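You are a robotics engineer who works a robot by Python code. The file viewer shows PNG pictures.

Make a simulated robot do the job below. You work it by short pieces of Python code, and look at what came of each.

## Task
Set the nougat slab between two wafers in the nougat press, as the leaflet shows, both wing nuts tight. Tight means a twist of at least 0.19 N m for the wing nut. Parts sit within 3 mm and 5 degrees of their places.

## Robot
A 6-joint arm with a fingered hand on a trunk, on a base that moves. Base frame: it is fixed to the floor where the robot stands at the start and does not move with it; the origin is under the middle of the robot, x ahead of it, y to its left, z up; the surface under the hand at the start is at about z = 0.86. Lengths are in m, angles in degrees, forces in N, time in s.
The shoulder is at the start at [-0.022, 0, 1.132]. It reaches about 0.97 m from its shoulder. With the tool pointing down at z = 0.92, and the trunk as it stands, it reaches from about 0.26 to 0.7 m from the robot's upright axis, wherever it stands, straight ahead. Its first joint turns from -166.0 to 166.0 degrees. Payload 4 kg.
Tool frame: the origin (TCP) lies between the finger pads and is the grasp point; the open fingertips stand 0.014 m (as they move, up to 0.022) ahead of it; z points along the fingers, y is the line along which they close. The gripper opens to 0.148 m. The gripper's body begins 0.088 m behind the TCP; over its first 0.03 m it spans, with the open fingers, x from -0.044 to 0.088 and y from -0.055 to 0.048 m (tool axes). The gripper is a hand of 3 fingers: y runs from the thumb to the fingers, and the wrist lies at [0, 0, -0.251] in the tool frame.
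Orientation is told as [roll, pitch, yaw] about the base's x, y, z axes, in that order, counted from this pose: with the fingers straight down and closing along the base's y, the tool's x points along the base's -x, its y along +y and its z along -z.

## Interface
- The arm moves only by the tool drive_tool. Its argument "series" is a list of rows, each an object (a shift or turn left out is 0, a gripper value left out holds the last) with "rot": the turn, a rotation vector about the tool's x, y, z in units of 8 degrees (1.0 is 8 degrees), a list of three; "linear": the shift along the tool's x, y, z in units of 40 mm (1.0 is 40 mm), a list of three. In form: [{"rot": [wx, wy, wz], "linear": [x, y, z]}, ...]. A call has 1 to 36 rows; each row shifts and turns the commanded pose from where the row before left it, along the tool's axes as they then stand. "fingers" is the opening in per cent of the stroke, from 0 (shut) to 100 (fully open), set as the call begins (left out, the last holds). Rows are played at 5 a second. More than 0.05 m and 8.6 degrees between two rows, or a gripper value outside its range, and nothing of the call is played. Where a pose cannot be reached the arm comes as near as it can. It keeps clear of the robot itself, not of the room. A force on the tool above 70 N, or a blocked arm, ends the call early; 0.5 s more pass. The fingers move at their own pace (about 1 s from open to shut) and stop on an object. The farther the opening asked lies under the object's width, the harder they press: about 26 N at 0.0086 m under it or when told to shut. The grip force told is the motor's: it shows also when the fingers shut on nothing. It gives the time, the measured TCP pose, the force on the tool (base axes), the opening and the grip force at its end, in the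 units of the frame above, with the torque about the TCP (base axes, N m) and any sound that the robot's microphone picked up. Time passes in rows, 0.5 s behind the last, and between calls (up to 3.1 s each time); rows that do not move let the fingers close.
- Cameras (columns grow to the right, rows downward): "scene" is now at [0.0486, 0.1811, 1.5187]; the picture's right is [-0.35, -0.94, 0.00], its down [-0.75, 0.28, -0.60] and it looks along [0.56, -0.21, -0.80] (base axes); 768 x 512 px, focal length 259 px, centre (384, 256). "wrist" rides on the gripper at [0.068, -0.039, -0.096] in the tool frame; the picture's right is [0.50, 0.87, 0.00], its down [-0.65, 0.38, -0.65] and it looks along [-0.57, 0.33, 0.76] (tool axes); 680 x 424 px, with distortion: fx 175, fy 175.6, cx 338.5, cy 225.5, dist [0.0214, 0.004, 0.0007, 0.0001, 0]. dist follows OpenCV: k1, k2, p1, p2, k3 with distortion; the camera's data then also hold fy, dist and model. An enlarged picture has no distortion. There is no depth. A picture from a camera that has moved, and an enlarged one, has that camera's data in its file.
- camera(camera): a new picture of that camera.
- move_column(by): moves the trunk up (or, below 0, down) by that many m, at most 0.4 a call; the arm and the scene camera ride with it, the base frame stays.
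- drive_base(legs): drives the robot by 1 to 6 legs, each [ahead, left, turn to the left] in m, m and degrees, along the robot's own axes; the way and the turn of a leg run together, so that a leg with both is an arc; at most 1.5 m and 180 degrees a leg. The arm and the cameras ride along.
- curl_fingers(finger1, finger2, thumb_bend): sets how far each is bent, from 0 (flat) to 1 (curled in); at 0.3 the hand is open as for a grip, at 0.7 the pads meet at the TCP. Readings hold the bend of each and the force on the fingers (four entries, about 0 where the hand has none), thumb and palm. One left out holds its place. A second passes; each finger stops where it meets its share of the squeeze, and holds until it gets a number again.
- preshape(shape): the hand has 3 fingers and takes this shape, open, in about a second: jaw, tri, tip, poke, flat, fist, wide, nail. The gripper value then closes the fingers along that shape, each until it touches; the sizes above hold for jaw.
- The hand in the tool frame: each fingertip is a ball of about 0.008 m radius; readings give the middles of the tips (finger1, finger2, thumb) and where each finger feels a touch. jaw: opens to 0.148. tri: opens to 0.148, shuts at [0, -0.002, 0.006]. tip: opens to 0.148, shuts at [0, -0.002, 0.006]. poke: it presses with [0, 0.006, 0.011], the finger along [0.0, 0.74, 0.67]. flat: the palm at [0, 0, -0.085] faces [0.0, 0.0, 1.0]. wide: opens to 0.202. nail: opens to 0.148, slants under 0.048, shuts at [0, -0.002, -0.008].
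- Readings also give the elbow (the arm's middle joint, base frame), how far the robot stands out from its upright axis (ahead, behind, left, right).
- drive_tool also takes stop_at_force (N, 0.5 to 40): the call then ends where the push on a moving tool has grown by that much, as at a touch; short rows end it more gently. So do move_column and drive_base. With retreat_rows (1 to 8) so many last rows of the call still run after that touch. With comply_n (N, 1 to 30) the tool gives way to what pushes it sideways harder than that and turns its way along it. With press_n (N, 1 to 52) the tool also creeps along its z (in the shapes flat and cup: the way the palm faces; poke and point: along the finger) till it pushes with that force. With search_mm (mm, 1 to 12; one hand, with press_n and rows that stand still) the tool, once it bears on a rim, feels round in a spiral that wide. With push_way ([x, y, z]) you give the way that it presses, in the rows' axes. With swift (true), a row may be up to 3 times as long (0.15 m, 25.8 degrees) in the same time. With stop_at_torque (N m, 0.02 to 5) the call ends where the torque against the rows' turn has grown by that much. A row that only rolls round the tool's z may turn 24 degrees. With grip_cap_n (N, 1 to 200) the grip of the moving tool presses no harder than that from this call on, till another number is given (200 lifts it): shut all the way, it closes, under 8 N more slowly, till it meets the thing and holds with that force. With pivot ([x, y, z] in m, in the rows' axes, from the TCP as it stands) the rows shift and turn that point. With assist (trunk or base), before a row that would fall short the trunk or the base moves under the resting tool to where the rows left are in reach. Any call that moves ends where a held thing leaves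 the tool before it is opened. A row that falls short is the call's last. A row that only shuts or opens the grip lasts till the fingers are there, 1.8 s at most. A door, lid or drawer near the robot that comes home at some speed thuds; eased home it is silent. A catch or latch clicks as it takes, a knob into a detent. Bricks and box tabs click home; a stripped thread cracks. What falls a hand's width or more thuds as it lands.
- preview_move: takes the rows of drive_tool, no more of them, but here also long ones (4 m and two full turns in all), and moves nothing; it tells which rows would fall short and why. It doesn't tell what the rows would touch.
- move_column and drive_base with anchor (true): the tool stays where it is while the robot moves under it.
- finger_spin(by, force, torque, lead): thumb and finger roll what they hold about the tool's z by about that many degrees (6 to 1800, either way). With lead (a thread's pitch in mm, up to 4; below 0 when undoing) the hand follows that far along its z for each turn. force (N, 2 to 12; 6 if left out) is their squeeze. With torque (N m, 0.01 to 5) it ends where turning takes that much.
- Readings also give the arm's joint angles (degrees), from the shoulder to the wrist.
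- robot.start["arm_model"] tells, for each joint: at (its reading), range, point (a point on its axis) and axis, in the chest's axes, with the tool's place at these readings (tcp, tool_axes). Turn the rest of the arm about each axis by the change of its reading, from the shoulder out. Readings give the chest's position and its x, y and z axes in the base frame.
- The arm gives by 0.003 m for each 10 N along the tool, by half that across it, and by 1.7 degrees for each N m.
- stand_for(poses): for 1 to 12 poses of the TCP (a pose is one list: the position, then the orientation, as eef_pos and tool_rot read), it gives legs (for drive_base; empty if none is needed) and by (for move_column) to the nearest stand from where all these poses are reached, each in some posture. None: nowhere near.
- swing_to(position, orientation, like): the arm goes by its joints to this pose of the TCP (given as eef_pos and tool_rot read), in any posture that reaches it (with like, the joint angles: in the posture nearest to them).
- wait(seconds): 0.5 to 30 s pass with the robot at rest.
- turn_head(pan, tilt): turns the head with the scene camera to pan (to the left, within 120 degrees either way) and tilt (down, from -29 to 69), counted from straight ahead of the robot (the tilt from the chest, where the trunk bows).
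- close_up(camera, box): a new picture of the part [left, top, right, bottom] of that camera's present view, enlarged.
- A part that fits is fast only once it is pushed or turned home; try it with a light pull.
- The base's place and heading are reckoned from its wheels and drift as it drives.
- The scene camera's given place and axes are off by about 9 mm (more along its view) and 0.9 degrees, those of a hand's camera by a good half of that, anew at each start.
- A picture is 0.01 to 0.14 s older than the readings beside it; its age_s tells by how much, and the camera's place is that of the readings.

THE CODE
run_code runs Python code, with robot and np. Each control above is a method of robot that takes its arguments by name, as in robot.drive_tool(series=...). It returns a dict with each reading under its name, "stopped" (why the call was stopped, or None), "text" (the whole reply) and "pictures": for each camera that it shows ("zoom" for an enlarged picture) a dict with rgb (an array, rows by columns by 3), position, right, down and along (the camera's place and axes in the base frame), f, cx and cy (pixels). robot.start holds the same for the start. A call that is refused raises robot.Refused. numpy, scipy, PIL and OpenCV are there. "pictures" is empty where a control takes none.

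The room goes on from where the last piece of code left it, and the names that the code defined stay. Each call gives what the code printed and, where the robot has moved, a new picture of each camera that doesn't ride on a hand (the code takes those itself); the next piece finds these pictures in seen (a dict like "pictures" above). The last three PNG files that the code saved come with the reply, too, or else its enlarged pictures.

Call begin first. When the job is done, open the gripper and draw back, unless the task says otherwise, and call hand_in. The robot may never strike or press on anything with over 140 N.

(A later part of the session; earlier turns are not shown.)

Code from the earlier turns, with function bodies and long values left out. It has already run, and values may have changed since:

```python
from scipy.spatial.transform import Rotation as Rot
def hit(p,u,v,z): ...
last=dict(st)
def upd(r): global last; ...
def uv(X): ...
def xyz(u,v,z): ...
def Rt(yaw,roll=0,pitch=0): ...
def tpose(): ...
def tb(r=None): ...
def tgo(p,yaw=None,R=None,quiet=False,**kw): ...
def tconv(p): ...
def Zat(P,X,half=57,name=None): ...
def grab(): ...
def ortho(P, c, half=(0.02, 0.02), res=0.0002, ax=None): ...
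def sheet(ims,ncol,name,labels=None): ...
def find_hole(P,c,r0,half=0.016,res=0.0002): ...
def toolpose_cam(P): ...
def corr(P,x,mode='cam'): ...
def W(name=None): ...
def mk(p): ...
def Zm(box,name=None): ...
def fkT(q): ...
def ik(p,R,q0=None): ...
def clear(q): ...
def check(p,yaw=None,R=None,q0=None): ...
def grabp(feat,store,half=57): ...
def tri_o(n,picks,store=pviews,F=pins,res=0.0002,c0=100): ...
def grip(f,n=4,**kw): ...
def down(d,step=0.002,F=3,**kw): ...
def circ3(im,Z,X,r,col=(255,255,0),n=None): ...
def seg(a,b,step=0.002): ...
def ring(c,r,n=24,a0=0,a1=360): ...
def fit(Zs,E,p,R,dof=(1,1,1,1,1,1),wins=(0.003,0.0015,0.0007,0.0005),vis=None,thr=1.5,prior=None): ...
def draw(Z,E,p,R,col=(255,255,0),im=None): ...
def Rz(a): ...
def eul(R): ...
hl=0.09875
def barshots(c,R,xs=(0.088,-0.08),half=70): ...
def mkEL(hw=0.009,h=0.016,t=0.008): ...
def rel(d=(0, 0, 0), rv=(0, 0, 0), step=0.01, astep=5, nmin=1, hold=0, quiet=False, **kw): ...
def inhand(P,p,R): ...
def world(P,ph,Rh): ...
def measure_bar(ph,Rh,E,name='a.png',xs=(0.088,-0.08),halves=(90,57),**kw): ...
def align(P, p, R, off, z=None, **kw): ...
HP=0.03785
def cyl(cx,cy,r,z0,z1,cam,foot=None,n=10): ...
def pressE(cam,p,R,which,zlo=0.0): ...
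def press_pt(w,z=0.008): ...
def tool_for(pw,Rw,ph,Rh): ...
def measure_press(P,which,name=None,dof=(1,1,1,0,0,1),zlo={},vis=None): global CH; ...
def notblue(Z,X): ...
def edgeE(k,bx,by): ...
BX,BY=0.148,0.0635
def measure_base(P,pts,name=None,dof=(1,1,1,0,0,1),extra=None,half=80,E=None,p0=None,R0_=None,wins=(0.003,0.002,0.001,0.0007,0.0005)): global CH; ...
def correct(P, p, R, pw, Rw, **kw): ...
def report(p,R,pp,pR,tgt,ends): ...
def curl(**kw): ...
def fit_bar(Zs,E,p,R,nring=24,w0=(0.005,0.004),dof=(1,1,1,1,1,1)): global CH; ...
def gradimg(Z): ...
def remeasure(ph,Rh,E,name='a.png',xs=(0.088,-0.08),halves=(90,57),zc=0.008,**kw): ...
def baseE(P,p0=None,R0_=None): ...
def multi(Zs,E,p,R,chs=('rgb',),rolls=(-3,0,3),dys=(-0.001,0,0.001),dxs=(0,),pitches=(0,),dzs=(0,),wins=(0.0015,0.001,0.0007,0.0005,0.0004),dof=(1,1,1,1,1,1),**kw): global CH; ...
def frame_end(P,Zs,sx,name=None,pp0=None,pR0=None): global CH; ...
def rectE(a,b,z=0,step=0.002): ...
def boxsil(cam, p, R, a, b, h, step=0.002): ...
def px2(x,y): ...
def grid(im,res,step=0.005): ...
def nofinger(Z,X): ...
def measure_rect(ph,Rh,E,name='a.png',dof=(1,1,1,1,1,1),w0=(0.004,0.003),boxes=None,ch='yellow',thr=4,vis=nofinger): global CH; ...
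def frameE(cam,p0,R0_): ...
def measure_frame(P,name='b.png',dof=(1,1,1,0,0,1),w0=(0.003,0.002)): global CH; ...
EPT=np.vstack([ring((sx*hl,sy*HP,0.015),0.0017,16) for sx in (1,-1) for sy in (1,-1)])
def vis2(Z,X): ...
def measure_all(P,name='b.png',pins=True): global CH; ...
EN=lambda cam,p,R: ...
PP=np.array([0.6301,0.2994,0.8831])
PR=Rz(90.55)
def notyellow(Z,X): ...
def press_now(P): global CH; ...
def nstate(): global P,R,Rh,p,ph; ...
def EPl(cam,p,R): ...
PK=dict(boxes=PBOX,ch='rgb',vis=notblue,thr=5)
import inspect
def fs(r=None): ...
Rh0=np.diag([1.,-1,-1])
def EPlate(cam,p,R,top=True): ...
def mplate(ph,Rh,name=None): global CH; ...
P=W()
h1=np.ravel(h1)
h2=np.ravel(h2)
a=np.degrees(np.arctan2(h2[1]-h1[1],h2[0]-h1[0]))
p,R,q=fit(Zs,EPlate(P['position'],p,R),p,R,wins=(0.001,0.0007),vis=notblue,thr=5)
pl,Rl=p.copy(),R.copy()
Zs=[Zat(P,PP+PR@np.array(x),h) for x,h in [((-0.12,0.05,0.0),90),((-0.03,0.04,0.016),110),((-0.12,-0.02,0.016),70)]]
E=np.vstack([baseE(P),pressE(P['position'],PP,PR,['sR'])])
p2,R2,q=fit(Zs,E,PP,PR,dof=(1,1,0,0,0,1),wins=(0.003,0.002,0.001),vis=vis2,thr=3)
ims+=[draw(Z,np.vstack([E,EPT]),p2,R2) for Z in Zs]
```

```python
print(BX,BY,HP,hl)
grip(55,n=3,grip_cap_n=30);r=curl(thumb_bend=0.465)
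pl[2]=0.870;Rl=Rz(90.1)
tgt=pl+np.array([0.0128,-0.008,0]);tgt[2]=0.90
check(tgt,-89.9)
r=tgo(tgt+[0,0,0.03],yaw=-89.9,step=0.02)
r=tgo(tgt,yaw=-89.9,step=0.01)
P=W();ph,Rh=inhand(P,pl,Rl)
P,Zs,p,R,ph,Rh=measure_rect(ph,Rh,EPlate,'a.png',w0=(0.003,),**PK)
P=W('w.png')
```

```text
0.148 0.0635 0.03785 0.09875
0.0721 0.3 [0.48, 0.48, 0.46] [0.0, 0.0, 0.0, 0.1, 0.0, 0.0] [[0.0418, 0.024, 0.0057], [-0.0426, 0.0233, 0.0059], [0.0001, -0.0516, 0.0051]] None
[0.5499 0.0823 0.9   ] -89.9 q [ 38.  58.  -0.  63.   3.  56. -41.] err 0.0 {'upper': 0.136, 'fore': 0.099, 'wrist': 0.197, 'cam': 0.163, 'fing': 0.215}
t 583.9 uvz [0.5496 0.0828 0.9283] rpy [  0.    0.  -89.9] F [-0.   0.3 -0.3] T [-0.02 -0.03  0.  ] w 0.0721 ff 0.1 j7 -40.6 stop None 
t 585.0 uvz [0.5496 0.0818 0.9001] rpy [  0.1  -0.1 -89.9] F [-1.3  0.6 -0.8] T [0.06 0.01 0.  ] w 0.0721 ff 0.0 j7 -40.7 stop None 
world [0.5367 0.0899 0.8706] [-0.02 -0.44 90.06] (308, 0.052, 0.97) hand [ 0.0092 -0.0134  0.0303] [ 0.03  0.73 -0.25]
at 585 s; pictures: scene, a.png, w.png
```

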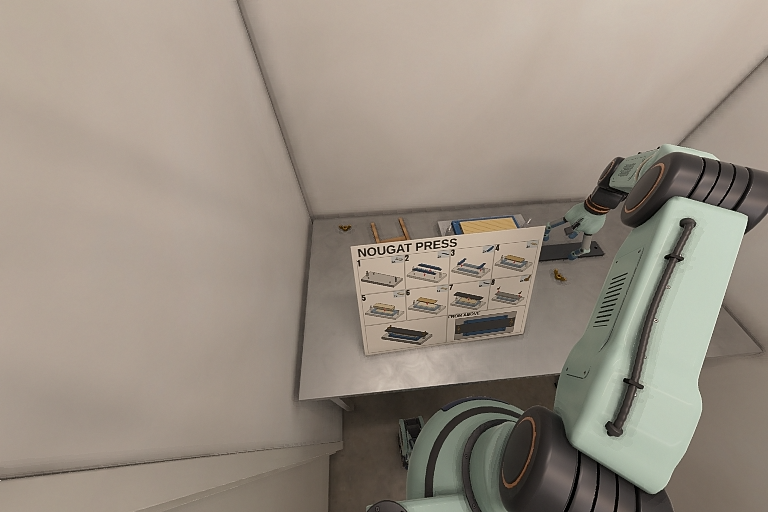

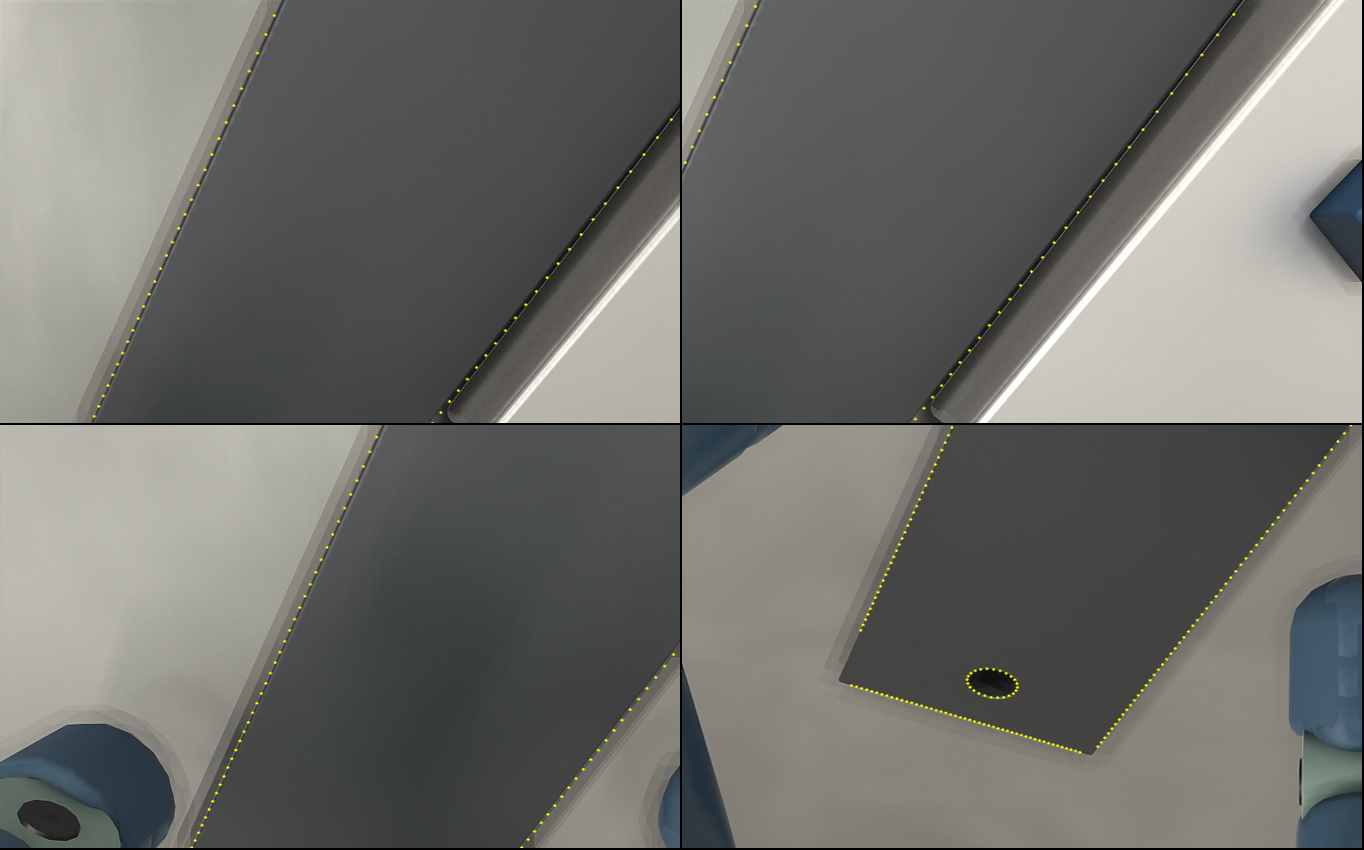

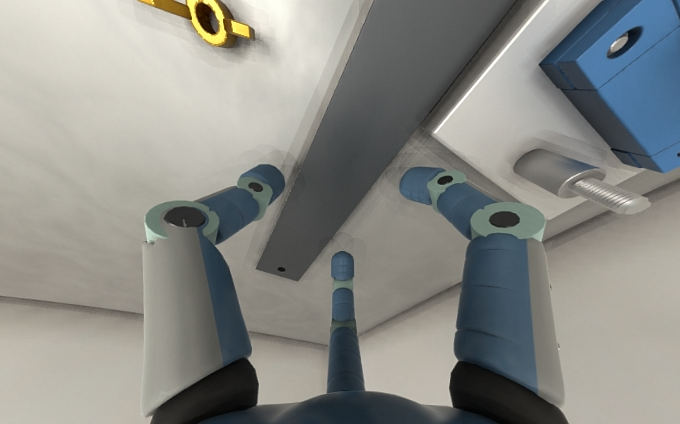

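```python
r=align(P,p,R,(0.008,-0.0128),z=0.880,step=0.006);fs()
r=rel((0,0,-0.008),step=0.001,stop_at_force=2.5);fs()
P=W();ph,Rh=inhand(P,p,R)
r=align(P,p,R,(0.008,-0.0097),step=0.002,hold=1);fs()
for b in (0.49,0.51):
    r=curl(thumb_bend=b);print(r['ft_force'])
r=rel((0,0,-0.003),step=0.001,hold=2);fs()
P=W();ph,Rh=inhand(P,p,R)
P,Zs,p,R,ph,Rh=mplate(ph,Rh)
P=W('w.png')
```

```text
t 586.1 uvz [0.5499 0.0829 0.8815] rpy [  0.1   0.3 -89.6] F [-0.1 -0.6 -0.6] T [-0.03 -0.   -0.02] w 0.0721 ff 0.1 j7 -41.5 stop None 
F [-0.4, -0.5, -0.6] fing [0.0, 0.0, 0.0, 0.0, 0.1, 0.0] None [[0.0418, 0.024, 0.0057], [-0.0426, 0.0233, 0.0059], [0.0001, -0.0516, 0.0051]]
t 588.4 uvz [0.55   0.0829 0.8755] rpy [  0.1   0.2 -89.7] F [-0.8 -0.4  0.7] T [-0.01 -0.03 -0.02] w 0.0721 ff 0.4 j7 -41.5 stop stopped in row 9: the force on the tool changed by as much as was asked; the commanded pose now lies on the row's line, as far along as the tool got 
F [-0.9, 0.0, 0.7] fing [0.1, 0.7, 0.0, 0.0, 0.1, 0.0] [None, [-0.0432, 0.023, 0.0154], None] [[0.0418, 0.024, 0.0057], [-0.0426, 0.0233, 0.0059], [0.0001, -0.0516, 0.0051]]
t 589.0 uvz [0.5457 0.0817 0.8751] rpy [  0.3   0.2 -90.1] F [ 0.6 -0.1 -0.4] T [0.02 0.03 0.01] w 0.0725 ff 1.0 j7 -41.2 stop None 
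F [0.5, -0.3, -0.4] fing [0.3, 0.4, 0.0, 0.0, 0.0, 0.1] [[0.0416, 0.0173, 0.0059], [-0.0427, 0.0184, 0.0079], None] [[0.0418, 0.024, 0.0057], [-0.0425, 0.0253, 0.0058], [0.0001, -0.0516, 0.0051]]
0.068 0.5 [0.48, 0.48, 0.49] [0.4, 0.6, 0.1, 0.0, 0.0, 0.0] [[0.0418, 0.024, 0.0057], [-0.0425, 0.0253, 0.0058], [-0.0002, -0.0467, 0.0055]] [[0.0428, 0.0167, 0.0059], [-0.0428, 0.0186, 0.0088], None]
[1.1, -1.0, 0.0]
0.0649 1.6 [0.48, 0.48, 0.51] [0.6, 1.2, 0.0, 0.1, 1.9, 0.1] [[0.0417, 0.0245, 0.0054], [-0.0425, 0.0253, 0.0058], [0.0005, -0.0425, 0.0058]] [[0.0425, 0.017, 0.006], [-0.0441, 0.02, 0.012], [0.0, -0.0367, 0.0061]]
[-0.5, 0.0, -0.1]
t 592.3 uvz [0.5453 0.0816 0.8748] rpy [  0.    0.2 -90. ] F [0.1 0.3 4.2] T [-0.01 -0.08  0.  ] w 0.0657 ff 2.3 j7 -41.0 stop None 
F [0.2, 0.2, 4.2] fing [1.8, 3.0, 0.0, 0.1, 0.4, 0.0] [[0.0429, 0.0229, 0.0137], [-0.0446, 0.023, 0.0139], [-0.0008, -0.0369, 0.0067]] [[0.0417, 0.0245, 0.0054], [-0.0425, 0.0253, 0.0058], [0.0003, -0.0443, 0.0077]]
t 592.3 world [0.5377 0.0884 0.8693] [ 0.05  0.18 90.01] (250, 0.048, 0.94) hand [ 6.83 -9.23  6.3 ] [-0.02 -0.11 -0.1 ]
at 592 s; pictures: scene, w.png
```

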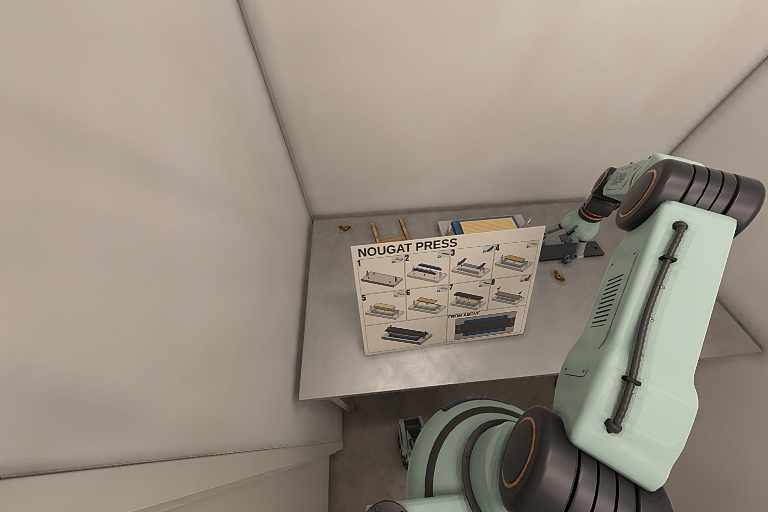

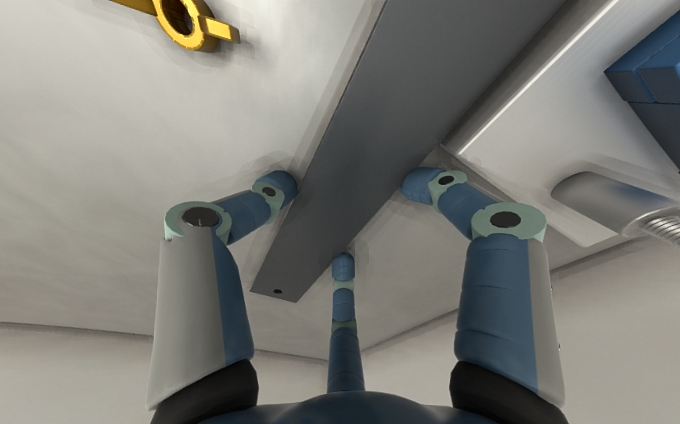

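```python
r=rel((-0.002,0,0.0),step=0.001,hold=1);fs()
r=curl(thumb_bend=0.53);print(r['ft_force'])
r=rel((-0.004,0,0),step=0.002,hold=1);fs()
r=curl(thumb_bend=0.55);print(r['ft_force'])
r=rel((-0.005,0,0.003),step=0.002,hold=2);fs()
ph=np.array([0.007,-0.003,0.006])
P,Zs,p,R,ph,Rh=mplate(ph,Rh,'a.png')
P=W('w.png')
```

```text
t 593.2 uvz [0.5471 0.0824 0.8754] rpy [  0.    0.2 -90. ] F [ 2.  -0.5  3.6] T [ 0.   -0.08  0.02] w 0.066 ff 2.5 j7 -41.2 stop None 
F [1.6, -1.3, 3.6] fing [1.9, 2.9, 0.0, 0.0, 0.3, 0.0] [[0.044, 0.0229, 0.0125], [-0.0443, 0.0222, 0.013], None] [[0.0433, 0.0258, 0.0053], [-0.0424, 0.0255, 0.0058], [-0.0001, -0.0424, 0.0062]]
0.0646 5.7 [0.47, 0.48, 0.51] [4.5, 4.9, 0.0, 0.0, 1.7, 0.0] [[0.0433, 0.0258, 0.0053], [-0.0424, 0.0255, 0.0058], [-0.001, -0.0415, 0.0049]] [[0.0449, 0.021, 0.0126], [-0.0437, 0.0226, 0.0124], [-0.0003, -0.0352, 0.0059]]
[0.1, -0.3, 6.0]
t 595.8 uvz [0.5408 0.0823 0.875 ] rpy [  0.    0.1 -90. ] F [3.3 0.1 5.1] T [-0.01 -0.12  0.01] w 0.0646 ff 4.5 j7 -41.4 stop None 
F [3.0, -1.4, 5.1] fing [3.6, 3.7, 0.0, 0.1, 1.5, 0.0] [[0.0454, 0.0226, 0.011], [-0.0446, 0.0235, 0.0115], [0.0002, -0.0336, 0.0059]] [[0.0433, 0.0283, 0.006], [-0.0416, 0.0281, 0.0059], [0.0001, -0.0397, 0.0062]]
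0.0627 13.7 [0.46, 0.46, 0.58] [4.9, 4.9, 0.1, 0.0, 17.5, 0.0] [[0.0432, 0.0306, 0.0054], [-0.042, 0.0303, 0.0063], [0.0002, -0.0352, 0.0082]] [[0.0426, 0.0252, 0.0058], [-0.0421, 0.0249, 0.0054], [-0.0005, -0.0316, 0.0112]]
[-3.2, 1.3, 6.9]
t 598.2 uvz [0.5349 0.0825 0.8754] rpy [ -0.1   0.  -90. ] F [ 0.9 -0.3  1.1] T [-0.02  0.01  0.03] w 0.0652 ff 1.4 j7 -41.8 stop None 
F [0.7, -0.7, 1.1] fing [0.9, 1.2, 0.0, 0.0, 0.5, 0.0] [[0.043, 0.0198, 0.0059], [-0.0437, 0.0208, 0.0092], [0.0002, -0.034, 0.005]] [[0.0429, 0.0276, 0.0053], [-0.0426, 0.0269, 0.006], [0.0003, -0.0409, 0.0031]]
t 598.2 world [0.5319 0.0935 0.8684] [ 0.23  1.14 89.53] (156, 0.066, 0.94) hand [11.21 -3.59  7.42] [ 0.14 -1.16  0.47]
at 598 s; pictures: scene, a.png, w.png
```

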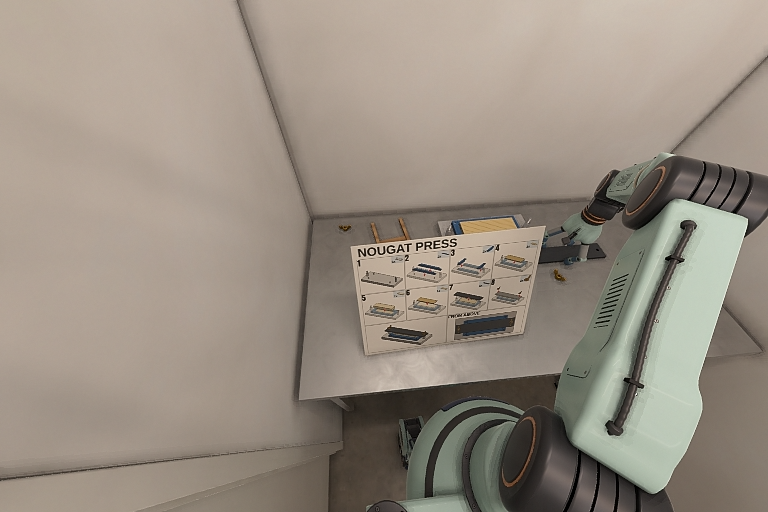

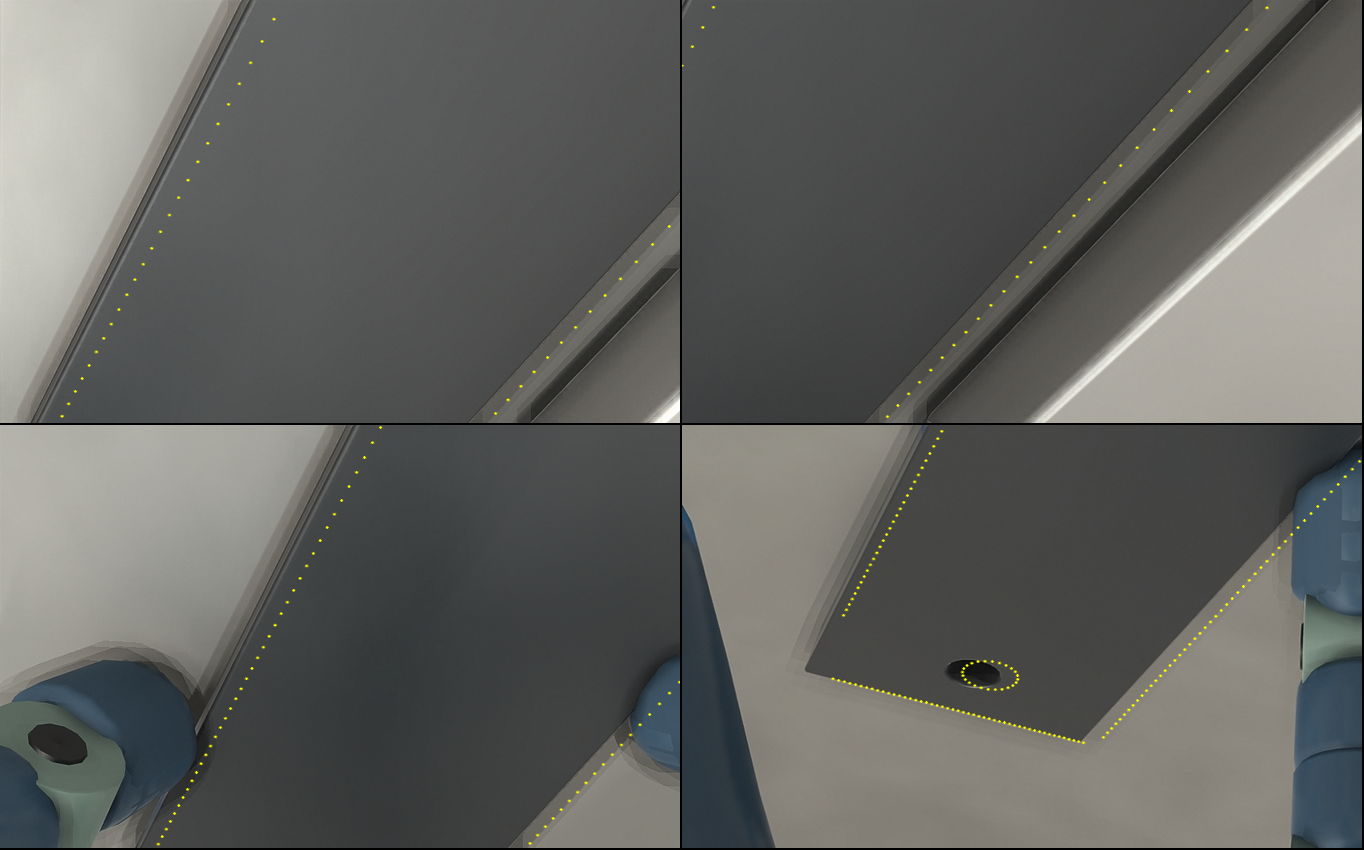

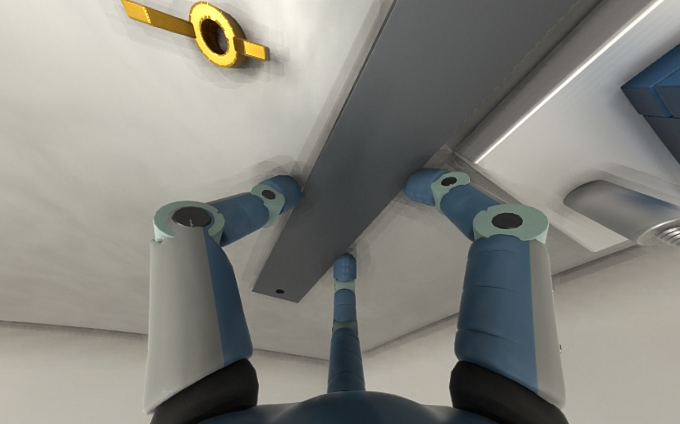

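```python
print(last['text'])
r=upd(robot.wait(seconds=1));print(r['bend']);fs()
for b in (0.50,0.49):
    r=curl(thumb_bend=b);print(r['ft_force'])
P=W('w.png')
```

```text
time_s: 598.2
eef_pos: [0.5169, -0.1603, 0.8754]
tool_rot: [-0.1, 0.0, -116.0]
ft_force: [0.7, -0.7, 1.1]
mean force: [1.27, 0.16, 1.93]
torque: [-0.01, 0.02, 0.03]
width: 0.0652
finger_force: 1.4
shape: fingers
bend: [0.47, 0.47, 0.48]
finger forces: [0.9, 1.2, 0.0, 0.0, 0.5, 0.0]
fingertips: [[0.0429, 0.0276, 0.0053], [-0.0426, 0.0269, 0.006], [0.0003, -0.0409, 0.0031]]
touch: [[0.043, 0.0198, 0.0059], [-0.0437, 0.0208, 0.0092], [0.0002, -0.034, 0.005]]
joint angles: [39.0, 58.7, 0.0, 65.9, 3.3, 52.3, -41.8]
elbow: [0.4034, 0.1112, 1.3072]
joints allow a turn about the tool's z of: [210.0, -130.0]
trunk travel left (down, up): [-0.313, 0.003]
robot x, y, heading: [0.2572, 0.4233, -26.7]
stands out: [0.552, 0.26, 0.341, 0.478]
chest position: [0.2272, 0.4399, 1.1679]
chest axes: [[0.8899, -0.45, -0.0744], [0.4513, 0.8924, 0.0], [0.0664, -0.0336, 0.9972]]
head pan, tilt: [-5.1, 55.1]
[0.47, 0.47, 0.5]
F [0.5, 0.6, 2.0] fing [1.6, 1.2, 0.1, 0.0, 4.0, 0.0] [[0.0427, 0.0202, 0.006], [-0.0438, 0.02, 0.0064], [-0.0001, -0.0341, 0.0062]] [[0.0433, 0.0255, 0.0061], [-0.0426, 0.0269, 0.006], [0.0002, -0.0402, 0.0038]]
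0.068 0.4 [0.47, 0.47, 0.5] [0.6, 0.6, 0.0, 0.0, 0.0, 0.1] [[0.0435, 0.0252, 0.0063], [-0.0439, 0.0262, 0.0058], [-0.0002, -0.0459, 0.006]] [[0.0424, 0.0181, 0.0064], [-0.0428, 0.0189, 0.0078], None]
[1.1, 0.0, 0.3]
0.0694 0.5 [0.47, 0.47, 0.49] [0.7, 0.7, 0.0, 0.1, 0.0, 0.1] [[0.0435, 0.0252, 0.0063], [-0.0439, 0.0262, 0.0058], [0.0004, -0.0473, 0.0063]] [[0.0431, 0.018, 0.006], [-0.0425, 0.0192, 0.0074], None]
[0.0, -0.7, 0.7]
at 601 s; pictures: scene, w.png
```

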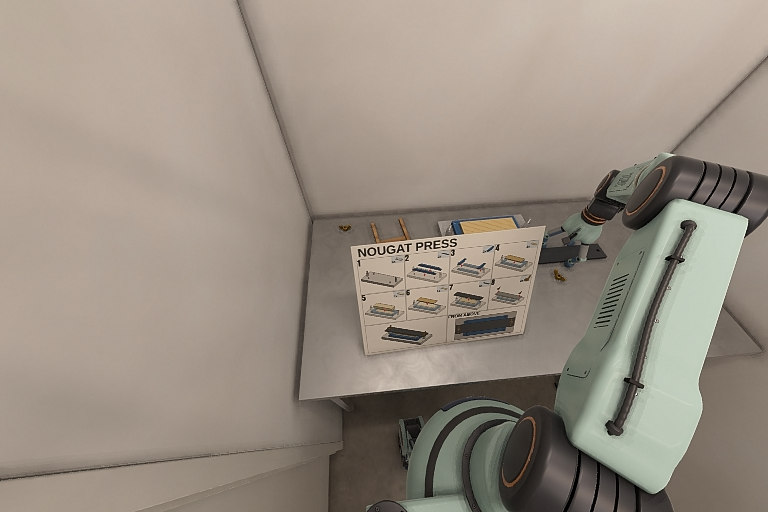

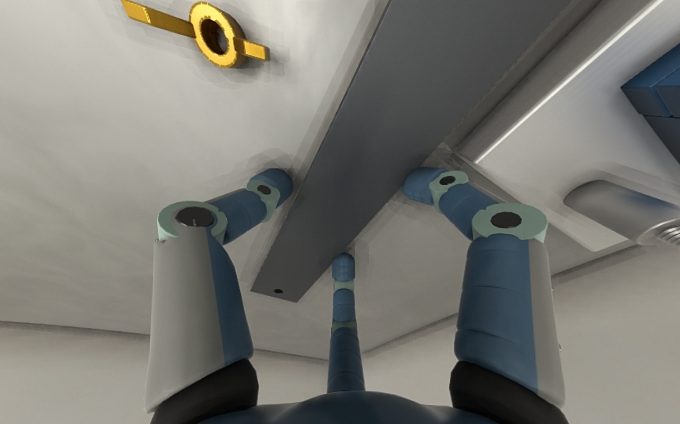

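```python
def brief(r=None):
    r=r or last;print(r['time_s'],'bend',r['bend'],'ff',r['finger forces'],'F',r['ft_force'],'tips',(np.array(r['fingertips'])*1000).round(1).tolist(),'thumb touch',(r.get('touch') or [0,0,None])[2])
def cq(**kw):
    r=upd(robot.curl_fingers(**kw));brief(r);return r
r=rel((0,0,0.0005),step=0.001,hold=1);brief()
for b in (0.505,0.52,0.53,0.54,0.55):
    print('cmd',b);cq(thumb_bend=b)
for i in range(4):
    brief(upd(robot.wait(seconds=0.5)))
for b in (0.56,0.57):
    print('cmd',b);cq(thumb_bend=b)
    for i in range(3):
        brief(upd(robot.wait(seconds=0.5)))
P=W('w.png')
```

```text
t 602.0 uvz [0.5343 0.0816 0.8773] rpy [ -0.1   0.1 -90.1] F [ 1.3  0.4 -0.6] T [0.03 0.   0.01] w 0.069 ff 0.4 j7 -41.9 stop None 
602.0 bend [0.47, 0.47, 0.49] ff [0.5, 0.4, 0.1, 0.0, 0.0, 0.0] F [1.4, -0.2, -0.6] tips [[43.5, 25.2, 6.3], [-43.9, 26.2, 5.8], [0.4, -47.3, 6.3]] thumb touch None
cmd 0.505
602.9 bend [0.47, 0.47, 0.5] ff [0.4, 0.3, 0.1, 0.0, 0.0, 0.0] F [0.7, -1.1, -0.2] tips [[43.5, 25.2, 6.3], [-43.6, 25.1, 5.6], [-0.1, -45.1, 5.9]] thumb touch None
cmd 0.52
603.9 bend [0.47, 0.47, 0.51] ff [1.2, 1.1, 0.0, 0.0, 3.2, 0.1] F [-1.0, 0.3, 0.1] tips [[43.0, 26.2, 5.7], [-42.6, 26.5, 6.9], [-0.3, -41.0, 4.3]] thumb touch [-0.0006, -0.0353, 0.006]
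cmd 0.53
604.9 bend [0.47, 0.47, 0.53] ff [2.3, 2.3, 0.0, 0.0, 5.5, 0.0] F [-0.9, -0.4, 0.2] tips [[43.0, 26.4, 5.8], [-43.3, 27.1, 5.8], [-0.2, -38.3, 6.4]] thumb touch [0.0, -0.0331, 0.0056]
cmd 0.54
605.7 bend [0.47, 0.47, 0.55] ff [2.6, 2.7, 0.0, 0.1, 6.3, 0.0] F [-1.6, 1.8, -0.3] tips [[43.0, 26.4, 5.8], [-42.7, 27.4, 6.0], [0.2, -37.8, 7.6]] thumb touch [-0.0001, -0.0328, 0.0068]
cmd 0.55
606.7 bend [0.46, 0.46, 0.56] ff [4.5, 4.6, 0.0, 0.0, 10.1, 0.0] F [-1.3, 1.0, -0.1] tips [[42.7, 30.2, 6.1], [-42.7, 28.9, 5.8], [-0.3, -34.7, 6.0]] thumb touch [-0.0001, -0.0301, 0.0061]
607.2 bend [0.46, 0.46, 0.56] ff [4.5, 4.6, 0.1, 0.0, 10.2, 0.0] F [-2.1, 1.7, 0.2] tips [[42.7, 30.2, 6.1], [-42.7, 28.9, 5.8], [-0.3, -34.7, 6.0]] thumb touch [0.0003, -0.0303, 0.0067]
607.7 bend [0.46, 0.46, 0.56] ff [4.5, 4.5, 0.0, 0.0, 10.1, 0.0] F [-0.7, 0.2, -0.7] tips [[42.7, 30.2, 6.1], [-42.7, 28.9, 5.8], [-0.3, -34.7, 6.0]] thumb touch [0.0, -0.03, 0.005]
608.2 bend [0.46, 0.46, 0.56] ff [4.4, 4.5, 0.0, 0.0, 10.1, 0.0] F [-0.2, 1.2, -0.1] tips [[42.7, 30.2, 6.1], [-42.7, 28.9, 5.8], [-0.3, -34.7, 6.0]] thumb touch [0.0005, -0.0303, 0.0069]
608.7 bend [0.46, 0.46, 0.56] ff [4.5, 4.5, 0.1, 0.0, 10.1, 0.0] F [-0.5, 0.9, 0.5] tips [[42.7, 30.2, 6.1], [-42.7, 28.9, 5.8], [-0.3, -34.7, 6.0]] thumb touch [0.0005, -0.0299, 0.0056]
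cmd 0.56
610.0 bend [0.46, 0.46, 0.55] ff [2.8, 2.9, 0.1, 0.1, 4.1, 0.0] F [1.6, -1.4, -0.2] tips [[43.1, 29.1, 6.4], [-43.3, 28.6, 6.0], [-0.6, -36.5, 6.7]] thumb touch [0.0001, -0.0309, 0.0066]
610.5 bend [0.46, 0.46, 0.56] ff [4.3, 4.3, 0.0, 0.1, 8.8, 0.0] F [-0.8, -0.1, 0.4] tips [[42.5, 29.9, 6.2], [-42.2, 29.3, 5.4], [-0.2, -34.3, 6.2]] thumb touch [-0.0005, -0.0303, 0.007]
611.0 bend [0.46, 0.46, 0.56] ff [4.1, 4.1, 0.0, 0.0, 9.0, 0.0] F [-0.9, 0.4, 0.2] tips [[42.5, 29.9, 6.2], [-42.2, 29.3, 5.4], [-0.2, -34.3, 6.2]] thumb touch [0.0, -0.0297, 0.0067]
611.5 bend [0.46, 0.46, 0.56] ff [4.1, 4.1, 0.0, 0.1, 9.1, 0.0] F [-1.7, -0.7, 0.5] tips [[42.5, 29.9, 6.2], [-42.2, 29.3, 5.4], [-0.2, -34.3, 6.2]] thumb touch [0.0007, -0.0298, 0.0072]
cmd 0.57
612.3 bend [0.46, 0.46, 0.55] ff [4.2, 4.3, 0.0, 0.1, 9.4, 0.1] F [-0.9, 0.5, 0.3] tips [[42.5, 29.9, 6.2], [-42.2, 29.3, 5.4], [-0.2, -34.8, 6.0]] thumb touch [-0.0005, -0.0307, 0.006]
612.8 bend [0.46, 0.46, 0.55] ff [4.2, 4.2, 0.0, 0.1, 9.6, 0.1] F [-0.5, 0.7, -0.7] tips [[42.5, 29.9, 6.2], [-42.2, 29.3, 5.4], [-0.2, -34.8, 6.0]] thumb touch [0.0005, -0.0299, 0.006]
613.3 bend [0.46, 0.46, 0.55] ff [4.2, 4.1, 0.1, 0.0, 9.6, 0.1] F [-0.8, 0.3, 0.3] tips [[42.5, 29.9, 6.2], [-42.2, 29.3, 5.4], [-0.2, -34.8, 6.0]] thumb touch [0.0007, -0.0294, 0.0054]
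613.8 bend [0.46, 0.46, 0.55] ff [4.2, 4.3, 0.1, 0.1, 9.5, 0.0] F [-1.7, 0.4, 0.7] tips [[42.5, 29.9, 6.2], [-42.2, 29.3, 5.4], [-0.2, -34.8, 6.0]] thumb touch [0.0008, -0.0299, 0.0055]
at 614 s; pictures: scene, w.png
```

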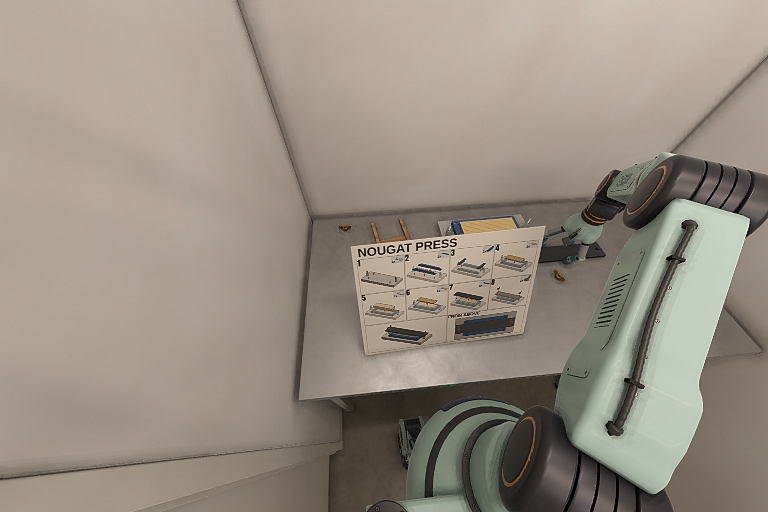

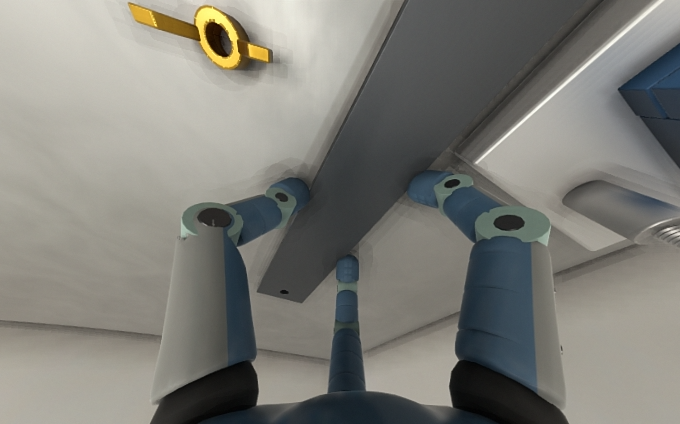

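```python
ph=np.array([0.007,-0.003,0.007]);Rh=Rh0.copy()
P,Zs,p,R,ph,Rh=mplate(ph,Rh)
def Rp(a,t): return Rz(a)@Rot.from_euler('y',-t,degrees=True).as_matrix()
for c,a,t in [((0.525,0.085,0.888),90,5.3),((0.515,0.03,0.888),80,5.3),((0.503,0.047,0.888),55,5.3)]:
    tp,tR=tool_for(np.array(c),Rp(a,t),ph,Rh);check(tp,R=tR)
r=rel((0,0,0.004),step=0.002,hold=2);brief()
P,Zs,p,R,ph,Rh=mplate(ph,Rh,'a.png')
```

```text
t 613.8 world [0.531  0.0889 0.8703] [ 0.03  0.   90.23] (246, 0.02, 0.99) hand [ 9.   -3.49  6.35] [-0.03 -0.04 -0.31]
[0.5284 0.0754 0.8935] None q [ 41.  59.  -0.  61.   8.  60. -46.] err 0.0 {'upper': 0.138, 'fore': 0.113, 'wrist': 0.214, 'cam': 0.165, 'fing': 0.218}
[0.5167 0.02   0.8935] None q [ 46.  65.  -0.  49.   8.  66. -40.] err 0.0 {'upper': 0.129, 'fore': 0.131, 'wrist': 0.263, 'cam': 0.208, 'fing': 0.261}
[0.5003 0.0372 0.8935] None q [ 46.  59.   0.  63.  10.  57. -17.] err 0.0 {'upper': 0.159, 'fore': 0.142, 'wrist': 0.237, 'cam': 0.195, 'fing': 0.237}
t 614.9 uvz [0.5342 0.0834 0.8795] rpy [ -0.1   0.1 -90.1] F [-0.2 -0.1 -4.2] T [ 0.03 -0.03 -0.05] w 0.0628 ff 8.3 j7 -41.9 stop None 
614.9 bend [0.46, 0.46, 0.55] ff [3.8, 4.0, 0.0, 0.1, 8.1, 0.1] F [-0.2, 0.0, -4.2] tips [[42.5, 29.9, 6.2], [-43.9, 31.1, 6.3], [-0.2, -34.8, 6.0]] thumb touch [-0.0007, -0.0292, 0.0067]
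t 614.9 world [0.5309 0.0906 0.871 ] [ 0.83  0.35 90.23] (246, 0.024, 0.99) hand [ 8.87 -2.84  7.56] [ 0.78 -0.48 -0.19]
at 615 s; pictures: scene, a.png
```

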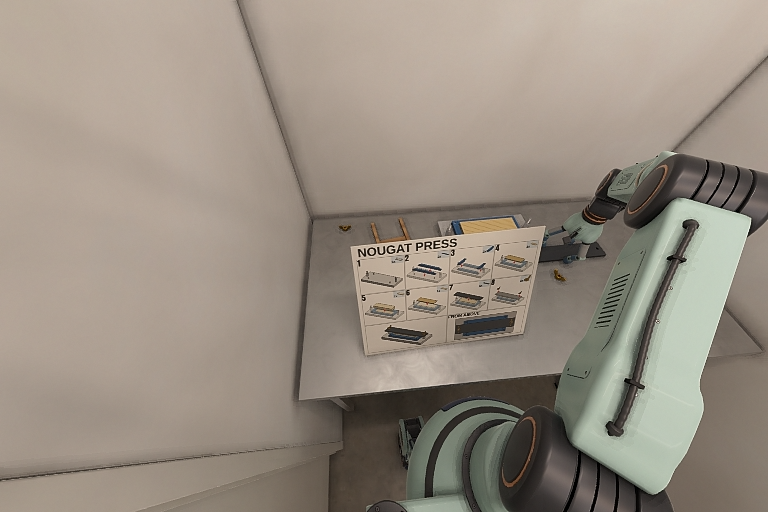

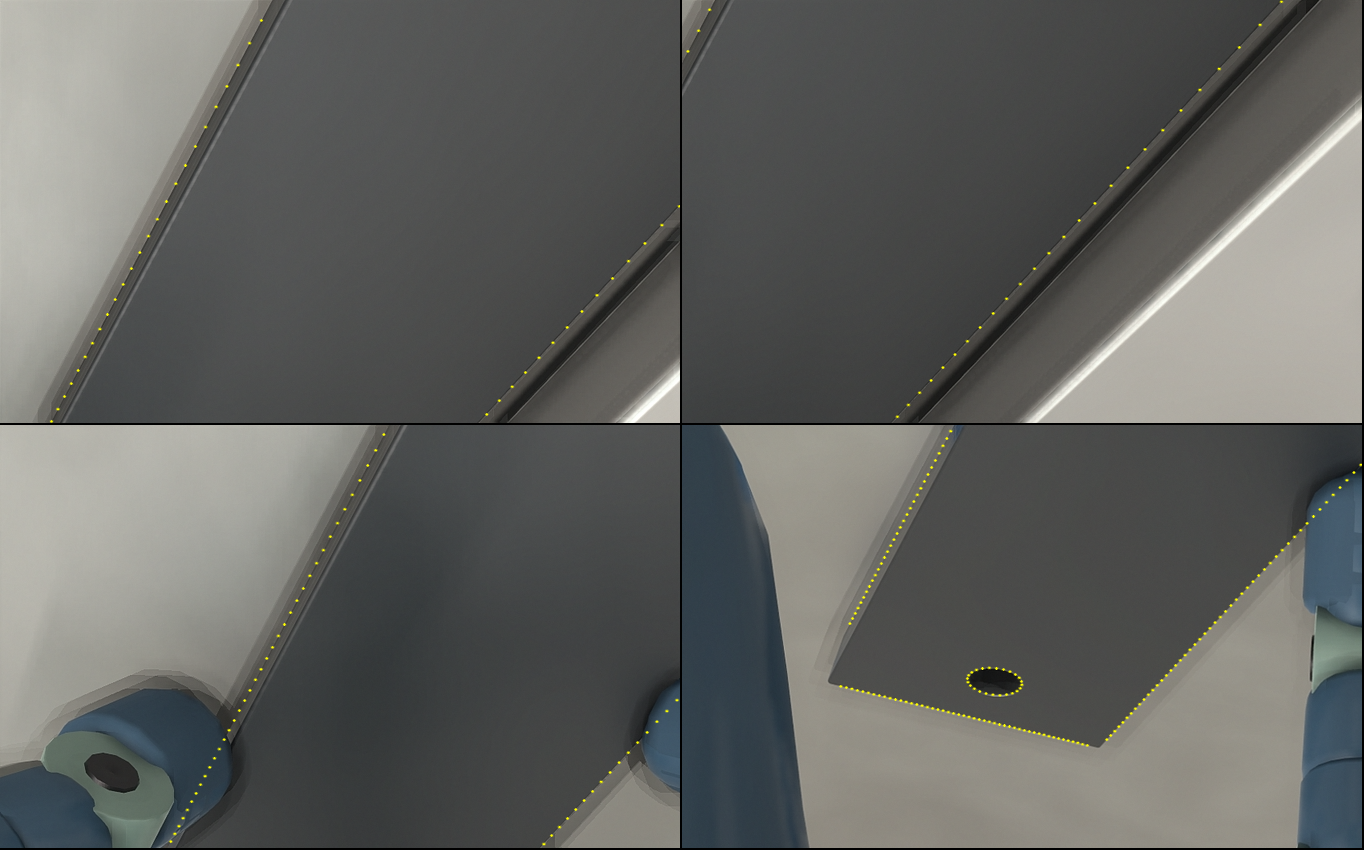

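```python
tp,tR=tool_for(np.array((0.520,0.085,0.8712)),Rp(90,0),ph,Rh);r=tgo(tp,R=tR,step=0.004,astep=1);brief()
tp,tR=tool_for(np.array((0.508,0.035,0.8712)),Rp(76,0),ph,Rh);r=tgo(tp,R=tR,step=0.005,astep=1.2);brief()
r=rel((0,0,-0.003),step=0.001,hold=1);brief()
r=cq(thumb_bend=0.48,finger1=0.46,finger2=0.46)
r=grip(55,n=3);r=cq(thumb_bend=0.465)
P=W();p=np.array((0.508,0.035,0.870));R=Rp(76,0);ph,Rh=inhand(P,p,R)
P,Zs,p,R,ph,Rh=measure_rect(ph,Rh,EPlate,'a.png',w0=(0.005,0.003),dof=(1,1,1,0,0,1),**PK)
P=W('w.png')
```

```text
t 616.2 uvz [0.5244 0.0739 0.8821] rpy [  0.8   0.4 -90.1] F [2.7 0.3 3.6] T [-0.02 -0.1  -0.03] w 0.0626 ff 2.6 j7 -44.1 stop None 
616.2 bend [0.47, 0.47, 0.55] ff [1.9, 2.4, 0.0, 0.1, 0.1, 0.0] F [2.6, -0.9, 3.6] tips [[44.4, 26.2, 5.4], [-42.0, 26.7, 5.2], [0.2, -38.0, 6.9]] thumb touch None
STOPPED stopped in row 12: the held thing left the tool; the commanded pose is now the measured one
t 619.1 uvz [0.5091 0.0309 0.8805] rpy [   0.9    0.2 -102.5] F [-2.1  0.3  2.5] T [-0.02 -0.03  0.01] w 0.0602 ff 5.3 j7 -34.8 stop stopped in row 12: the held thing left the tool; the commanded pose is now the measured one 
619.1 bend [0.47, 0.47, 0.56] ff [1.8, 2.8, 0.0, 0.0, 5.7, 0.0] F [-1.7, 1.2, 2.5] tips [[43.2, 25.9, 6.6], [-43.6, 27.9, 5.5], [-0.1, -35.7, 6.7]] thumb touch [-0.0002, -0.0312, 0.01]
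t 620.6 uvz [0.5084 0.0317 0.8792] rpy [   1.2    0.1 -102.6] F [-1.5  1.6  6.8] T [-0.03 -0.18 -0.01] w 0.0606 ff 7.0 j7 -35.0 stop None 
620.6 bend [0.47, 0.47, 0.55] ff [4.0, 3.8, 0.0, 0.0, 5.3, 0.0] F [-0.7, 2.1, 6.8] tips [[42.8, 26.4, 5.8], [-43.6, 27.9, 5.5], [0.7, -35.2, 6.2]] thumb touch [0.0, -0.0295, 0.0091]
621.6 bend [0.47, 0.46, 0.49] ff [1.7, 1.3, 0.0, 0.1, 0.0, 0.1] F [1.9, -1.5, 3.1] tips [[42.9, 26.1, 4.8], [-42.7, 30.4, 5.6], [-0.4, -48.9, 7.3]] thumb touch None
623.6 bend [0.48, 0.48, 0.46] ff [0.2, 0.1, 0.0, 0.0, 0.0, 0.0] F [0.0, -0.7, 0.2] tips [[42.7, 23.6, 6.1], [-41.6, 23.4, 6.0], [0.1, -52.0, 6.8]] thumb touch None
world [0.501  0.0361 0.8688] [ 0.   0.  77.3] (210, 0.067, 0.97) hand [ 0.0043 -0.01    0.0076] [ 0.86 -0.16  0.03]
at 624 s; pictures: scene, a.png, w.png
```

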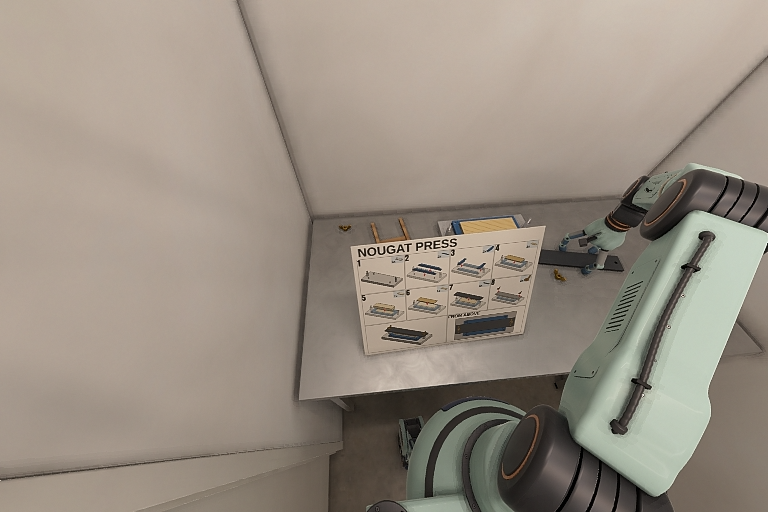

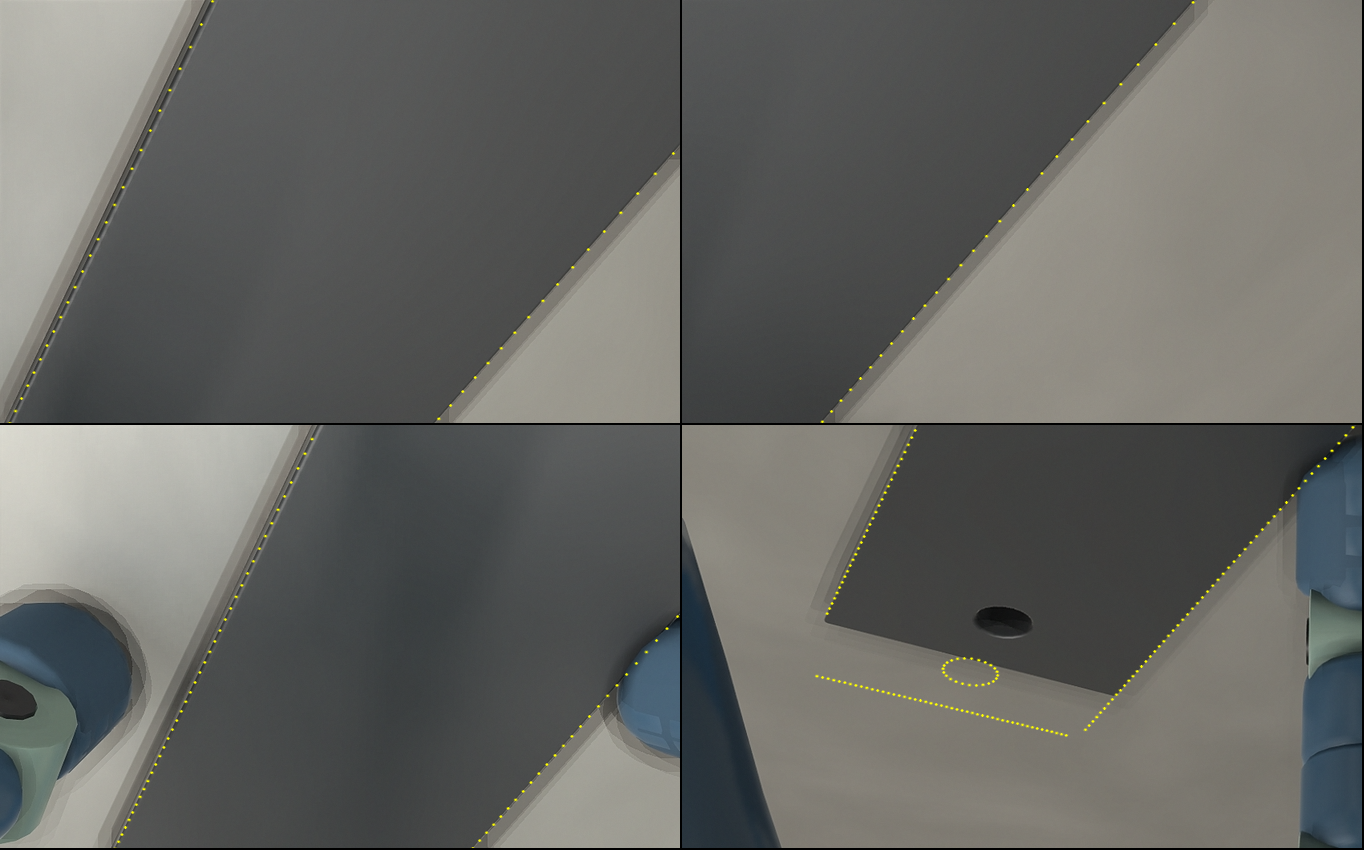

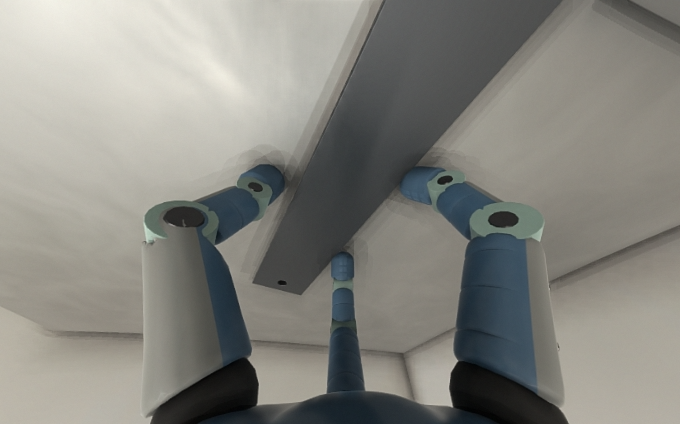

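```python
ph=ph+np.array([0.021,0,0])
P,Zs,p,R,ph,Rh=measure_rect(ph,Rh,EPlate,None,w0=(0.005,0.003),dof=(1,1,1,0,0,1),**PK)
p[2]=0.870
r=align(P,p,R,(0.0,-0.0128),z=0.879,step=0.005);brief()
r=rel((0,0,-0.008),step=0.001,stop_at_force=2.5);brief()
P=W();ph,Rh=inhand(P,p,R)
P,Zs,p,R,ph,Rh=measure_rect(ph,Rh,EPlate,'a.png',w0=(0.003,),dof=(1,1,1,0,0,1),**PK)
r=align(P,p,R,(0.0,-0.0100),step=0.002,hold=1);brief()
P=W('w.png')
```

```text
world [0.5053 0.055  0.8688] [ 0.    0.   77.29] (229, 0.051, 0.99) hand [ 0.0236 -0.01    0.0077] [ 0.86 -0.16  0.04]
t 625.0 uvz [0.5175 0.0522 0.88  ] rpy [  -0.2    0.  -102.6] F [ 0.4  0.8 -0.3] T [-0.02  0.    0.02] w 0.0728 ff 0.2 j7 -32.1 stop None 
625.0 bend [0.48, 0.48, 0.46] ff [0.0, 0.0, 0.0, 0.0, 0.0, 0.0] F [0.7, 0.5, -0.3] tips [[42.7, 23.6, 6.1], [-41.6, 23.4, 6.0], [0.1, -52.0, 6.8]] thumb touch None
t 627.0 uvz [0.517  0.0532 0.8755] rpy [  -0.2    0.  -102.6] F [0.  0.  0.4] T [ 0.05 -0.02 -0.01] w 0.0728 ff 0.8 j7 -32.2 stop stopped in row 7: the force on the tool changed by as much as was asked; the commanded pose now lies on the row's line, as far along as the tool got 
627.0 bend [0.48, 0.48, 0.46] ff [0.5, 0.0, 0.1, 0.1, 0.0, 0.0] F [0.0, 0.0, 0.4] tips [[42.7, 23.6, 6.1], [-41.6, 23.4, 6.0], [0.1, -52.0, 6.8]] thumb touch None
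world [0.5044 0.0565 0.8717] [ 0.    0.   77.38] (273, 0.035, 1.0) hand [ 0.0023 -0.0136  0.0057] [ 0.03 -0.05 -0.04]
t 627.9 uvz [0.5146 0.0558 0.8766] rpy [  -0.2    0.  -102.6] F [0.9 0.1 0.4] T [ 0.   -0.01 -0.01] w 0.0729 ff 0.0 j7 -32.1 stop None 
627.9 bend [0.48, 0.48, 0.46] ff [0.2, 0.1, 0.1, 0.0, 0.1, 0.0] F [0.8, -0.3, 0.4] tips [[42.7, 23.6, 6.1], [-41.6, 23.4, 6.0], [0.1, -52.0, 6.8]] thumb touch None
at 628 s; pictures: scene, a.png, w.png
```

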